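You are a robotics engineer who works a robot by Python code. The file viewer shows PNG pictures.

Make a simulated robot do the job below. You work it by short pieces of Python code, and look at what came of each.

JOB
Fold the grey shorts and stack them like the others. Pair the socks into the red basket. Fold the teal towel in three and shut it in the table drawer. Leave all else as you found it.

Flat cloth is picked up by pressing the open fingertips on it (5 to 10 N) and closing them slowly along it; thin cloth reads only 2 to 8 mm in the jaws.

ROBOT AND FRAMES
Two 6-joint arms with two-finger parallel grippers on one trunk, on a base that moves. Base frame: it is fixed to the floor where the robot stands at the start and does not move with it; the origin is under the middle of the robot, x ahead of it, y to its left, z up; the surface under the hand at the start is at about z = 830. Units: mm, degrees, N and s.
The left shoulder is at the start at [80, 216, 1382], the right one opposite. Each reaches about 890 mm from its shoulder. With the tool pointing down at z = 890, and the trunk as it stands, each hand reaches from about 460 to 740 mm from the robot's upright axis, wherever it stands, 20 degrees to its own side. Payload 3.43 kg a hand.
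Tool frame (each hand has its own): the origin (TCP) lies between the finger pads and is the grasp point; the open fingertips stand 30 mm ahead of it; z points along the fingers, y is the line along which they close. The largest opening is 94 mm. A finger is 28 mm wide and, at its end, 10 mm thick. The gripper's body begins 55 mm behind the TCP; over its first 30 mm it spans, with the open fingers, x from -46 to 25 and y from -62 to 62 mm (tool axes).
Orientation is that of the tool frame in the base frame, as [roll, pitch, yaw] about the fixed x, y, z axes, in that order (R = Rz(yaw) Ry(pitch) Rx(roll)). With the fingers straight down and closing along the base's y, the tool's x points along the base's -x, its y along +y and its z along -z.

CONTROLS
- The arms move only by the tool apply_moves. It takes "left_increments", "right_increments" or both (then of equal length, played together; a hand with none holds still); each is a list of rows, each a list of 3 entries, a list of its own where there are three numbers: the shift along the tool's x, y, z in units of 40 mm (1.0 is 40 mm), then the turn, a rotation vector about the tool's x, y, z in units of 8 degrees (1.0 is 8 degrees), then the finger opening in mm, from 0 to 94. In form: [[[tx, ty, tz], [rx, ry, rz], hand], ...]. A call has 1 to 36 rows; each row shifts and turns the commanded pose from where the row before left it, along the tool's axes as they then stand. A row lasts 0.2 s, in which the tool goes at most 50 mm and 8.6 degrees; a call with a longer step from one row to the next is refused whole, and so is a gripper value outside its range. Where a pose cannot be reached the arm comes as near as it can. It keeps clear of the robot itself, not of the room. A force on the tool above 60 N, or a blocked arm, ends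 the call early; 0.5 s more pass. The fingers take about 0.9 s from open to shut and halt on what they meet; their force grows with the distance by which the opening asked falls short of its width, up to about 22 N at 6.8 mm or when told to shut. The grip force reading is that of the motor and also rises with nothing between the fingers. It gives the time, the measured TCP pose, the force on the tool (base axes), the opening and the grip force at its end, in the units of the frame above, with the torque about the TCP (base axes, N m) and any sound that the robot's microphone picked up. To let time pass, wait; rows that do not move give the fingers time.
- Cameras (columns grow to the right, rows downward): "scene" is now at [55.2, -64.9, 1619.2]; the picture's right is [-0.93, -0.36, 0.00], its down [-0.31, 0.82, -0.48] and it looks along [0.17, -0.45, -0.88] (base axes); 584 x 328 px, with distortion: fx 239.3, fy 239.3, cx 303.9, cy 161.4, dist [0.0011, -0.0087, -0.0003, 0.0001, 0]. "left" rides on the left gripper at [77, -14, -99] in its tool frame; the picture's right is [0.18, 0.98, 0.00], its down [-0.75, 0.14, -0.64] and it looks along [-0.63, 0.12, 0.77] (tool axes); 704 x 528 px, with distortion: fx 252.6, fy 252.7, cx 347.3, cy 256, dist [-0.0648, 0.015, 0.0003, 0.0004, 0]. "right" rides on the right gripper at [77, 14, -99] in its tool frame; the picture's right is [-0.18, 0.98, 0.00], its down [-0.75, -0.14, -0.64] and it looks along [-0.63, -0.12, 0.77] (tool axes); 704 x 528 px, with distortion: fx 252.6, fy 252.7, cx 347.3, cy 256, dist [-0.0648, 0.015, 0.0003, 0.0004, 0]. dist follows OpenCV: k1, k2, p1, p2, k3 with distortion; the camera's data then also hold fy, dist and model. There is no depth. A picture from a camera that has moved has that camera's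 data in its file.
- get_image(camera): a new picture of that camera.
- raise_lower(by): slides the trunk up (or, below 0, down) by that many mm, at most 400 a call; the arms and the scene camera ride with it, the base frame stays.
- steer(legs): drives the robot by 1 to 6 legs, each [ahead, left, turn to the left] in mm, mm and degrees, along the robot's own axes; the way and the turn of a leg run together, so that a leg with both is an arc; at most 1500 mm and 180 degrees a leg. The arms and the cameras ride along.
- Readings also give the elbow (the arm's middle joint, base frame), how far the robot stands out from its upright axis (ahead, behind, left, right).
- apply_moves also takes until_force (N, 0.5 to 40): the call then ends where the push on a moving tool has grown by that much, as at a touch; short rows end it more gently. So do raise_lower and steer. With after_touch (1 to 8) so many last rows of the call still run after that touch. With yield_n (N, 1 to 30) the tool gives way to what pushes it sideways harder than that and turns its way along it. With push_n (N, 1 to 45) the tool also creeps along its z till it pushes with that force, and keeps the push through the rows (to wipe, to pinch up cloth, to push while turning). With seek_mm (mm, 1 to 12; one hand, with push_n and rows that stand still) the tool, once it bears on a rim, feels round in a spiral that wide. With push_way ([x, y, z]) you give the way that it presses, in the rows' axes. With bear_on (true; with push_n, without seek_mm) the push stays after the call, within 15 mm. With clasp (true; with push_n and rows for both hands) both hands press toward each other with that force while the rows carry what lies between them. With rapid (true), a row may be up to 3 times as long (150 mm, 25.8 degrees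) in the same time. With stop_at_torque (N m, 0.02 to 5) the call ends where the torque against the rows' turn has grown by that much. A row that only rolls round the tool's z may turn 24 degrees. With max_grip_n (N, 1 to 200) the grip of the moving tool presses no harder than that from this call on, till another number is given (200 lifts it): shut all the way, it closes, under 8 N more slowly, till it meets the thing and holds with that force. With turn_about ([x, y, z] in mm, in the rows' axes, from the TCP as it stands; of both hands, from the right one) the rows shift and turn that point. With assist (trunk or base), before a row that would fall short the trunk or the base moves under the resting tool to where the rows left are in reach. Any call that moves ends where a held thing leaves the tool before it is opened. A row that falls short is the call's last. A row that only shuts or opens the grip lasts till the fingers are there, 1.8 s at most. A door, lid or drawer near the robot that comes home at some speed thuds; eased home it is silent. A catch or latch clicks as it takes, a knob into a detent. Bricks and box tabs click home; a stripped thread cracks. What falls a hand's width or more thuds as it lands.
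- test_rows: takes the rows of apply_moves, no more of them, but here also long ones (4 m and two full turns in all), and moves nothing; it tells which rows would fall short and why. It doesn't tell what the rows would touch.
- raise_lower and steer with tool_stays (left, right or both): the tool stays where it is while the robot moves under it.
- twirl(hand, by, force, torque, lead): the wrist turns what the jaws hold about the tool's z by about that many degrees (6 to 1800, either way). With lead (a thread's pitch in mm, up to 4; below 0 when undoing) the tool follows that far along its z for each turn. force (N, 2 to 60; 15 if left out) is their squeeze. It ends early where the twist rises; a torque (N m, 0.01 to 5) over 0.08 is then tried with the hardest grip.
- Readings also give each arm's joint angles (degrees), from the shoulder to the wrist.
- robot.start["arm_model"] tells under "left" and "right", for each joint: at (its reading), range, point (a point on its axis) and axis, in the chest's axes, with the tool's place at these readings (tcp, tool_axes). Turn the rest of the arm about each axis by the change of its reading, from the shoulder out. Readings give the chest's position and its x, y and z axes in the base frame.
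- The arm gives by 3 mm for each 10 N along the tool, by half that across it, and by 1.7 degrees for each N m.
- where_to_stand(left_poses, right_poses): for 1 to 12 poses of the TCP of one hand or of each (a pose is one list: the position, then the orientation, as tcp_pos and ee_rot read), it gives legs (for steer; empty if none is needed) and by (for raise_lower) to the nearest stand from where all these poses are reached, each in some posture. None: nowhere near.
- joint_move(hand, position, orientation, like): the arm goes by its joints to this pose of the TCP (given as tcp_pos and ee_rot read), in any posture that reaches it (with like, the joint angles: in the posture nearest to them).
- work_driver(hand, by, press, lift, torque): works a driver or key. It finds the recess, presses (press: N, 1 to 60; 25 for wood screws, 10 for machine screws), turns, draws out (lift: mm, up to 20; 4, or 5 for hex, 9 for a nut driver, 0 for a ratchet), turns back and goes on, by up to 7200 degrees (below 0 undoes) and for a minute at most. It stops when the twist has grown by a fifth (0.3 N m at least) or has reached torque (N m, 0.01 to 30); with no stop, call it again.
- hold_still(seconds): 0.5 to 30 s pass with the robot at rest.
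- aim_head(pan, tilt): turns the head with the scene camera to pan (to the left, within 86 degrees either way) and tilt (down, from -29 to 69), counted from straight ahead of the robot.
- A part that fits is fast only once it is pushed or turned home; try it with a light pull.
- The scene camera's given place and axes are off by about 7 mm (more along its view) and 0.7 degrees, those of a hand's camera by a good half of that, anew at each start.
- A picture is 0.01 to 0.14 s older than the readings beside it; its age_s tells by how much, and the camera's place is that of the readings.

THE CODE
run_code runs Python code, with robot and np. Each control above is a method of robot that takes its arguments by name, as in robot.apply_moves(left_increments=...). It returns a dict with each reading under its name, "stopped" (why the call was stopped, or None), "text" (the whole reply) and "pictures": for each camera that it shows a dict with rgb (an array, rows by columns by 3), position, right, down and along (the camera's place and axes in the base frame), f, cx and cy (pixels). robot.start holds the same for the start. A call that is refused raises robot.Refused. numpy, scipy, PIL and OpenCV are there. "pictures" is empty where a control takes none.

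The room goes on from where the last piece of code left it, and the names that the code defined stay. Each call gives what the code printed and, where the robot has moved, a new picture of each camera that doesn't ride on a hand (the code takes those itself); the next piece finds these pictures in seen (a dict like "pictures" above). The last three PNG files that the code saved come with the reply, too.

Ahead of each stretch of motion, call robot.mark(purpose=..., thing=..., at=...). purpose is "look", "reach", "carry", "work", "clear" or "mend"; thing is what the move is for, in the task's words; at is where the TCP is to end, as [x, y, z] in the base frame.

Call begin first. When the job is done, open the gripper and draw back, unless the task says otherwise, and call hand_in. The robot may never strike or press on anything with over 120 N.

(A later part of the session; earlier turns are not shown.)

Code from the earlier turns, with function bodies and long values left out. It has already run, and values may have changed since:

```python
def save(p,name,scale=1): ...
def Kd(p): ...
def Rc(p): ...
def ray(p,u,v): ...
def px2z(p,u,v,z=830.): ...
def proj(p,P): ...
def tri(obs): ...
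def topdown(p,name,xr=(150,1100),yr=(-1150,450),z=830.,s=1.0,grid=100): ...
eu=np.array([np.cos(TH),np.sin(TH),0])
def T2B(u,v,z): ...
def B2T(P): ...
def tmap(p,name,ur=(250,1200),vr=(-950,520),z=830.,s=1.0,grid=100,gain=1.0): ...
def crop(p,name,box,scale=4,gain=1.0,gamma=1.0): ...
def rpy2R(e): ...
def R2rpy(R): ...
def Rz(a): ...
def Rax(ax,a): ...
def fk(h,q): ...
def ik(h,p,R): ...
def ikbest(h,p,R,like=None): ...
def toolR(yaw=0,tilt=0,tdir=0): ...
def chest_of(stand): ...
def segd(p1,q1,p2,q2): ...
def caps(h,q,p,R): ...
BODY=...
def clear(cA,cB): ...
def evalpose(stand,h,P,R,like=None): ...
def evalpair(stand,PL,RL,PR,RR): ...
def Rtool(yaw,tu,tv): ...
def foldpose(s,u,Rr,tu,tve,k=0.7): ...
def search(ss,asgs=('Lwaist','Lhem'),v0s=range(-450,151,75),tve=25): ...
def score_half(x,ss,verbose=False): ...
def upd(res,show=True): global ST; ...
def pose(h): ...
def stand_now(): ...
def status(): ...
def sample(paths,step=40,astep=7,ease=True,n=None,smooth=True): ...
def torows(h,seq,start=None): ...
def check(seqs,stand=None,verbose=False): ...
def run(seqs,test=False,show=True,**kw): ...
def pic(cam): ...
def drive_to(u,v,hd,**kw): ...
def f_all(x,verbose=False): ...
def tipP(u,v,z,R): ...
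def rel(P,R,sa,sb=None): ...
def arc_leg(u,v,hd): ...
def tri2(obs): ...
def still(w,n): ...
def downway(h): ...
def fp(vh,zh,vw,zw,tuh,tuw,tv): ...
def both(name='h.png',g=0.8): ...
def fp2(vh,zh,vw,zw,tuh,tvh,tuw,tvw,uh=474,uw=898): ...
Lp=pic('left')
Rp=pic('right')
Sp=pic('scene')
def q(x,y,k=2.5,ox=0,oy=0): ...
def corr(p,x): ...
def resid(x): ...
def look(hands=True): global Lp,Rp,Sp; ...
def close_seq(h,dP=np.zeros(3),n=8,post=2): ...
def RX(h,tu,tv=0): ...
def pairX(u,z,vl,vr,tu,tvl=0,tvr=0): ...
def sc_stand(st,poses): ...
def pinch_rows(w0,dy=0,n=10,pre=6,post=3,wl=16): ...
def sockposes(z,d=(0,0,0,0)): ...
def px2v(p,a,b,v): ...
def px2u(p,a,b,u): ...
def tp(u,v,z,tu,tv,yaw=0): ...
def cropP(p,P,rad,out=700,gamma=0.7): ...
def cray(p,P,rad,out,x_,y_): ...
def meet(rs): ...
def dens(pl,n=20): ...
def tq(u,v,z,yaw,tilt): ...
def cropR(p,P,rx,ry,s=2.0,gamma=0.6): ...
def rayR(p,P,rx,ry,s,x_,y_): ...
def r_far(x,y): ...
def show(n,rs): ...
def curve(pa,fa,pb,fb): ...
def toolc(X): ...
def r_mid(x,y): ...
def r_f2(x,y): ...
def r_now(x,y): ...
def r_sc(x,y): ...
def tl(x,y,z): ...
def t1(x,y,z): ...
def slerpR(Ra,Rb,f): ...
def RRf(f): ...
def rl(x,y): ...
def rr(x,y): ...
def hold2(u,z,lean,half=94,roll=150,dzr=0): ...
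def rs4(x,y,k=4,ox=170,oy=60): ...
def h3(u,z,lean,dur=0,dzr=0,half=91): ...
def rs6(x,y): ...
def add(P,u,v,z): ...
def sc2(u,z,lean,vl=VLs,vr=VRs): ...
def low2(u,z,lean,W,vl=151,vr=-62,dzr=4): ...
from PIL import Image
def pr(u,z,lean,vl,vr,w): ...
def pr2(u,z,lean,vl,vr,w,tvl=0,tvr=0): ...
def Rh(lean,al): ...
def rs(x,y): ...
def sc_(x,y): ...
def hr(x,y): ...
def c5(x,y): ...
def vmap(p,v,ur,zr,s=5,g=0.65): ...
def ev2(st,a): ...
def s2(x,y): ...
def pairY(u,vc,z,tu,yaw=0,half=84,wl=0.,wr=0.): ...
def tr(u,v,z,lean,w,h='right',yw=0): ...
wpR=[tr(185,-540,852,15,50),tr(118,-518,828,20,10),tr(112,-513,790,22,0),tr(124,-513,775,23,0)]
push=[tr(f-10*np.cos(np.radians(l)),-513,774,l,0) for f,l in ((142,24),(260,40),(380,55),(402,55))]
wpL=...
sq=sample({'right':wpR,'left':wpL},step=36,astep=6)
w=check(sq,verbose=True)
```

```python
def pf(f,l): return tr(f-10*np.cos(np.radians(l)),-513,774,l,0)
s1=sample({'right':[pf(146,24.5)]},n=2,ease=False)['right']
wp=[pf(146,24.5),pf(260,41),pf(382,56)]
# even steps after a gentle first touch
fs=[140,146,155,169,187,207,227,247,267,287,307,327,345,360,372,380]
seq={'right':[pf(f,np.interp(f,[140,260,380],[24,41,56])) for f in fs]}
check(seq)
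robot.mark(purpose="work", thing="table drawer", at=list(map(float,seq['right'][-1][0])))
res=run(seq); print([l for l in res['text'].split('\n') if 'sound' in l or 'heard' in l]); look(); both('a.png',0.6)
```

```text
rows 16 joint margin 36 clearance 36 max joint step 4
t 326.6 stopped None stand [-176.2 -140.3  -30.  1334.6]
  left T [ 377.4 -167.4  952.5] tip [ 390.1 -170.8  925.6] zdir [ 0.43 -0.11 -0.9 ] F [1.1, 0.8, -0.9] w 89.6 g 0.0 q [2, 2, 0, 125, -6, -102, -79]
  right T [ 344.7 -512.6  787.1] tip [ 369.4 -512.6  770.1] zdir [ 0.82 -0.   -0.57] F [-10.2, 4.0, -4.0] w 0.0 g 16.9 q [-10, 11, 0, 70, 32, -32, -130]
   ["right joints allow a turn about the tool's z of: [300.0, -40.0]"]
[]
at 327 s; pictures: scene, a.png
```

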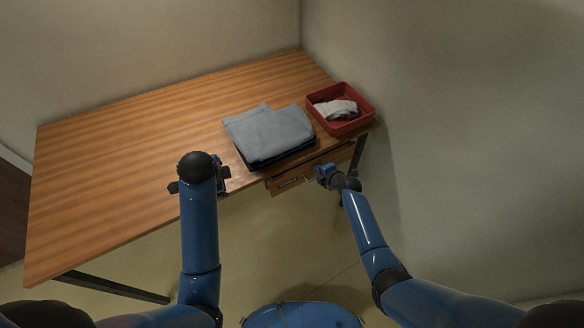

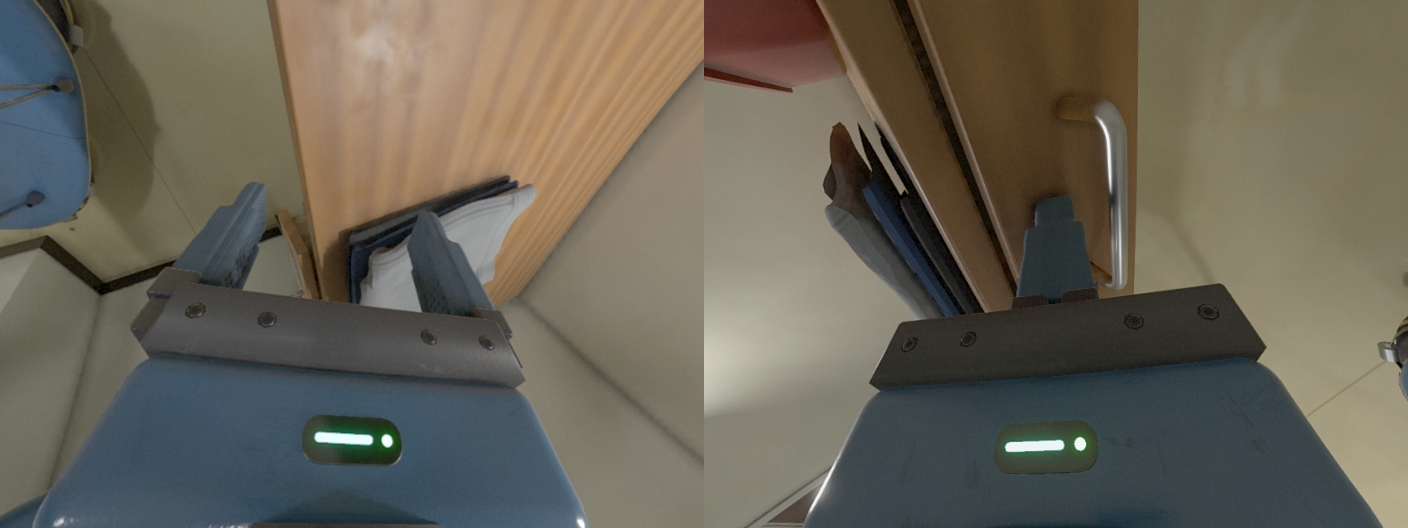

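```python
P,R=pose('right'); d=R.T@eu
rows=[[list(map(float,d*s/40)),[0,0,0],0.] for s in [4,4,4,4,4,3,3,2.5,2.5,2.5,2.5,2.5,2.5]]
robot.mark(purpose="work", thing="table drawer", at=list(map(float,P+27*eu)))
res=upd(robot.apply_moves(right_increments=rows,until_force=10),False); status(); print(res['text'][-600:]); look(); both('a.png',0.6)
crop(Sp,'c.png',(250,130,400,220),7,gamma=0.6)
```

```text
t 329.0 stopped stopped in row 10 (right hand): the force on the tool changed by as much as was asked; the commanded pose now lies on the row's line, as far along as the tool got stand [-176.5 -140.1  -30.  1334.7]
  left T [ 377.3 -167.1  952.6] tip [ 390.1 -170.5  925.7] zdir [ 0.43 -0.11 -0.9 ] F [0.3, -1.0, -0.3] w 89.6 g 0.1 q [2, 2, 0, 125, -6, -102, -79]
  right T [ 369.  -512.6  786.3] tip [ 393.6 -512.6  769.1] zdir [ 0.82 -0.   -0.57] F [-3.3, 3.2, 1.5] w 0.0 g 17.4 q [-11, 16, 0, 64, 32, -30, -130]
   ["right joints allow a turn about the tool's z of: [300.0, -40.0]", 'heard: thud', "stopped in row 10 (right hand): the force on the tool changed by as much as was asked; the commanded pose now lies on the row's line, as far along as the tool got"]
.8, 0.0, 64.0, 32.2, -30.3, -130.1]
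right_elbow: [-244.0, -342.0, 996.0]
right joints allow a turn about the tool's z of: [300.0, -40.0]
trunk travel left (down, up): [-666.0, 174.0]
robot x, y, heading: [-214.5, -55.2, -53.8]
stands out: [690.0, 360.0, 380.0, 350.0]
chest position: [-217.7, -58.1, 1334.7]
chest axes: [[0.5949, -0.8038, 0.0008], [0.8038, 0.5949, 0.0004], [-0.0008, 0.0004, 1.0]]
head pan, tilt: [0.0, 53.9]
heard: thud
stopped in row 10 (right hand): the force on the tool changed by as much as was asked; the commanded pose now lies on the row's line, as far along as the tool got
at 329 s; pictures: scene, a.png, c.png
```

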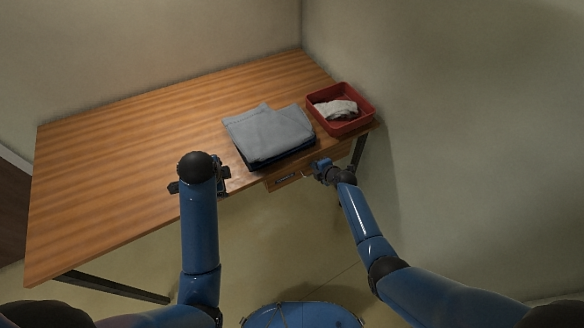

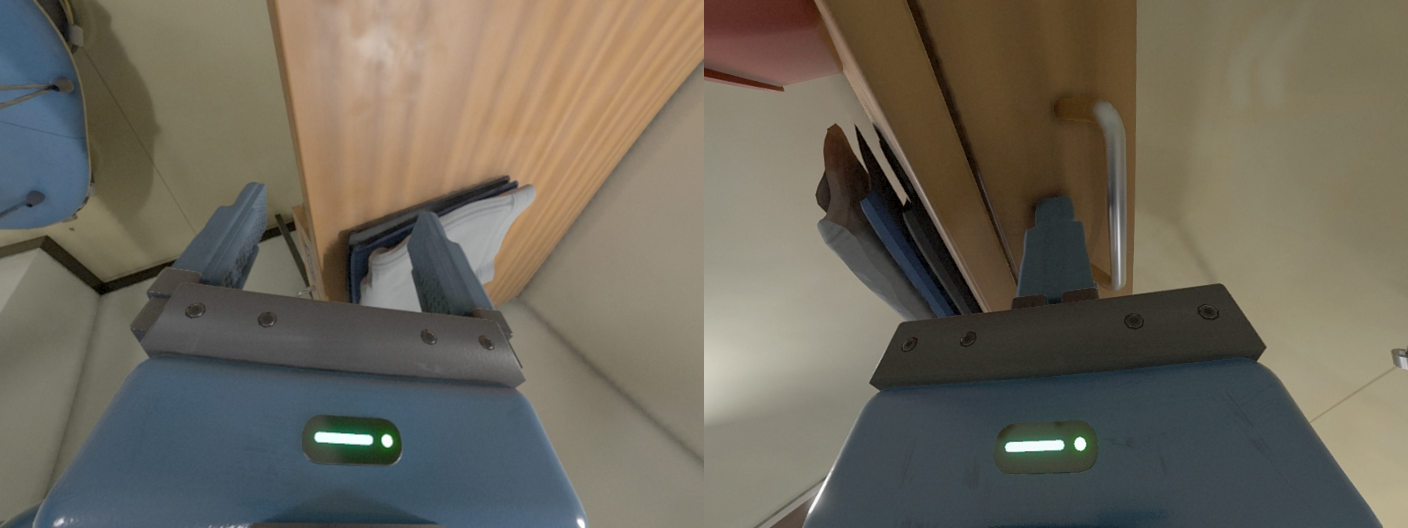

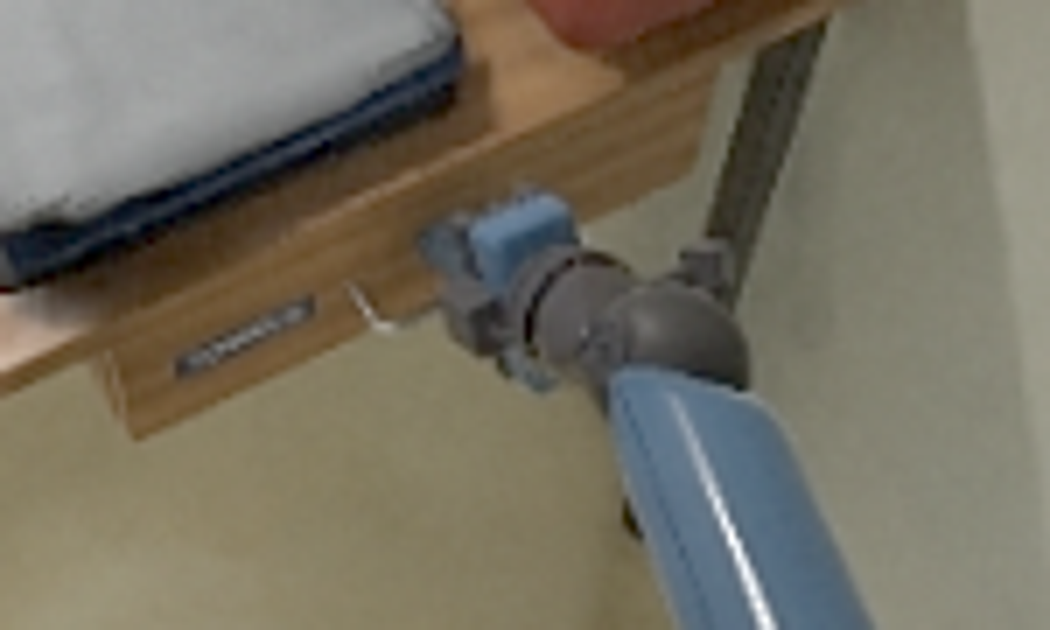

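```python
wp=[tr(352,-512,790,54,0),tr(300,-510,830,46,45),tr(270,-505,860,38,80)]
sq=sample({'right':wp},step=30,astep=6); check(sq)
robot.mark(purpose="clear", thing="table drawer", at=list(map(float,wp[-1][0])))
res=run(sq); look(); both('a.png',0.6)
Image.fromarray(np.asarray(Sp['rgb']).astype(np.uint8)).resize((1168,656),Image.LANCZOS).save('S.png')
crop(Sp,'c.png',(210,70,400,220),6,gamma=0.65)
```

```text
rows 7 joint margin 41 clearance 59 max joint step 9
t 330.8 stopped None stand [-175.4 -140.1  -30.  1334.6]
  left T [ 377.9 -167.4  952.1] tip [ 390.7 -170.8  925.2] zdir [ 0.43 -0.11 -0.9 ] F [2.6, 0.4, -0.5] w 89.6 g 0.0 q [2, 2, 0, 125, -6, -102, -79]
  right T [ 253.  -505.   883.5] tip [ 271.5 -505.   859.9] zdir [ 0.62 -0.   -0.79] F [0.3, 0.6, 0.5] w 79.8 g 0.1 q [-8, 3, 0, 106, 14, -74, -111]
   ["right joints allow a turn about the tool's z of: [280.0, -60.0]"]
at 331 s; pictures: scene, a.png, S.png, c.png
```

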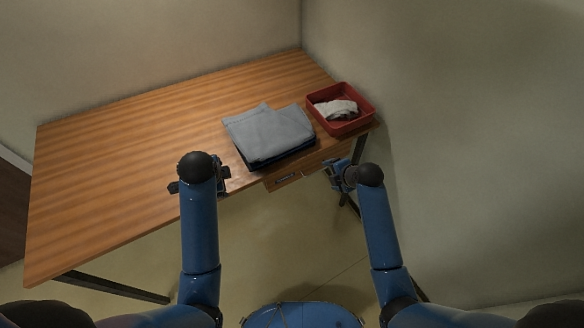

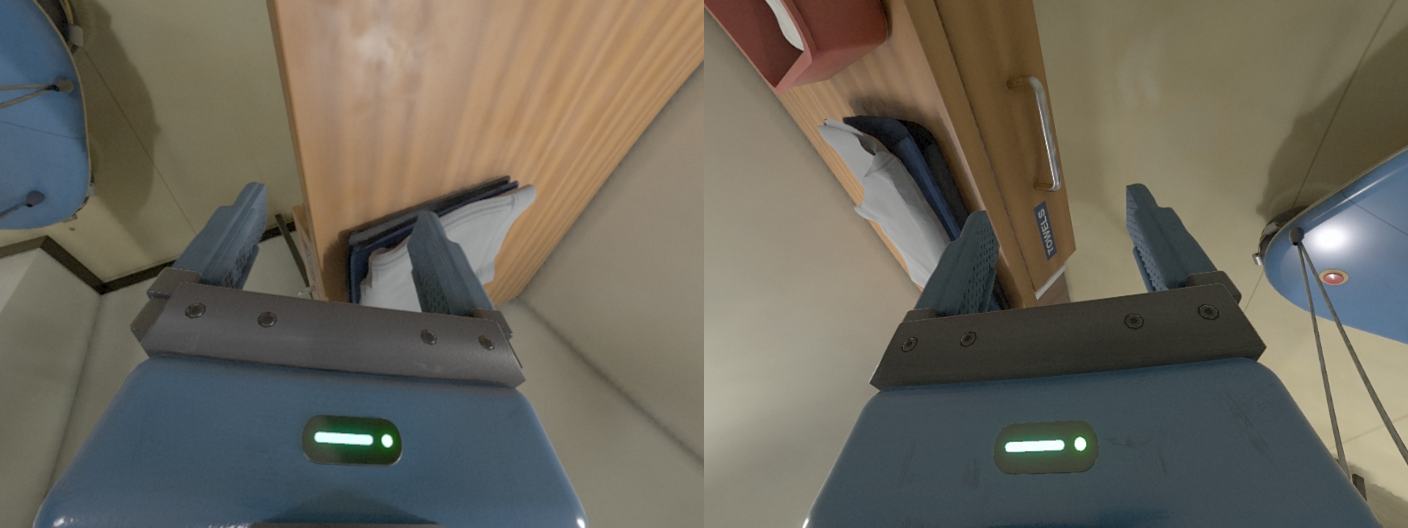

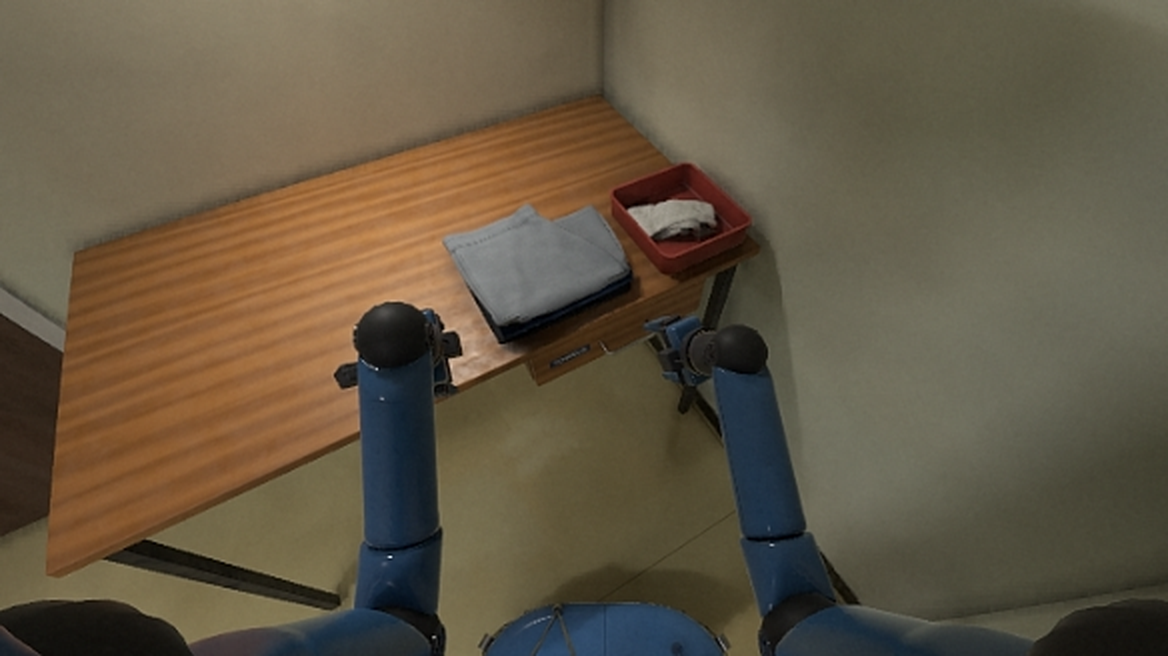

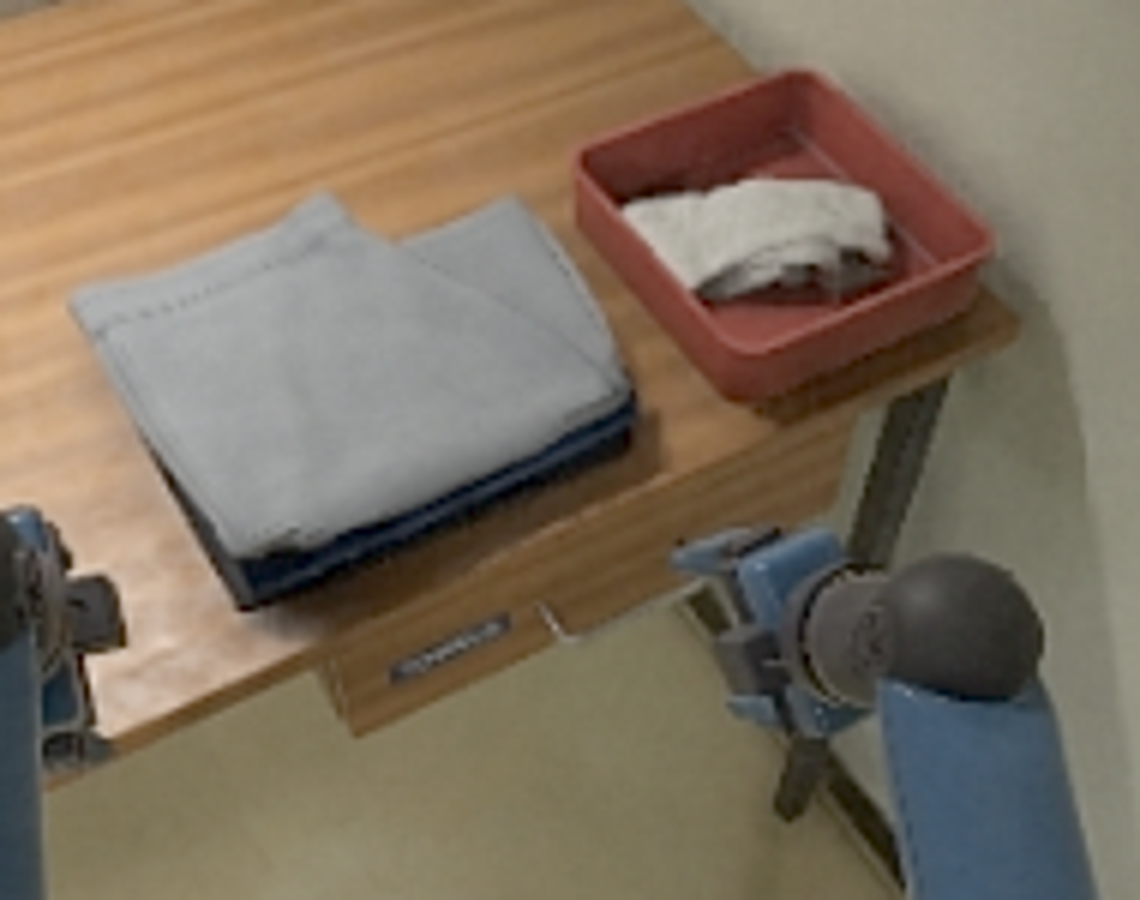

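```python
def c6(x,y): return rs(210+x/6-0.42,70+y/6-0.42)
show('front bottom-left corner (was u 402, v -310, z 696)',[c6(358,737),rr(1076-704,250)])
show('label top right (was 402,-433,765)',[c6(509,614),rr(1033-704,208)])
show('handle left foot (was 403,-460,751)',[c6(541,604),rr(1036-704,187)])
show('handle left corner (was 364,-459,755)',[c6(566,638),rr(1057-704,186)])
crop(Lp,'a.png',(255,180,355,300),8,gamma=0.6)
crop(Sp,'b.png',(255,170,295,200),20,gamma=0.6)
```

```text
front bottom-left corner (was u 402, v -310, z 696) [ 398.5 -312.6  695.3] 4.1
label top right (was 402,-433,765) [ 400.1 -431.1  760.4] 1.6
handle left foot (was 403,-460,751) [ 400.  -455.6  749.8] 4.1
handle left corner (was 364,-459,755) [ 370.  -458.5  745.1] 4.4
at 331 s; pictures: a.png, b.png
```

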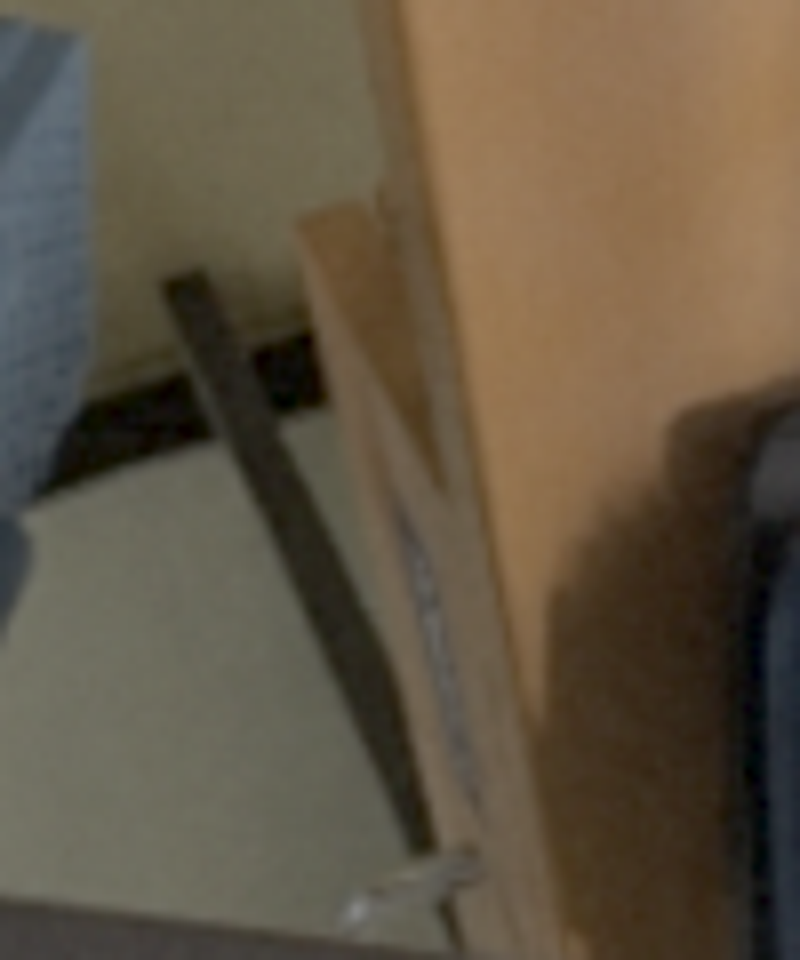

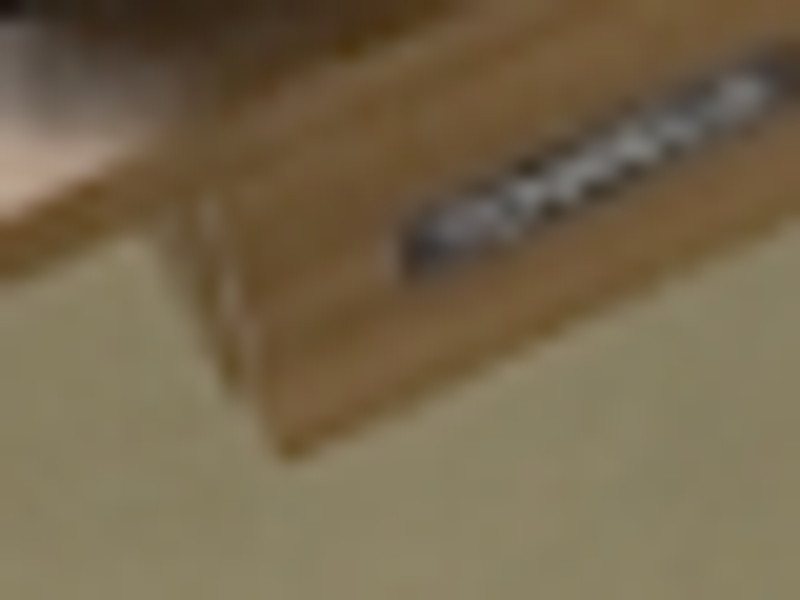

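Request:
hand_in()

```text
Handed in.
```

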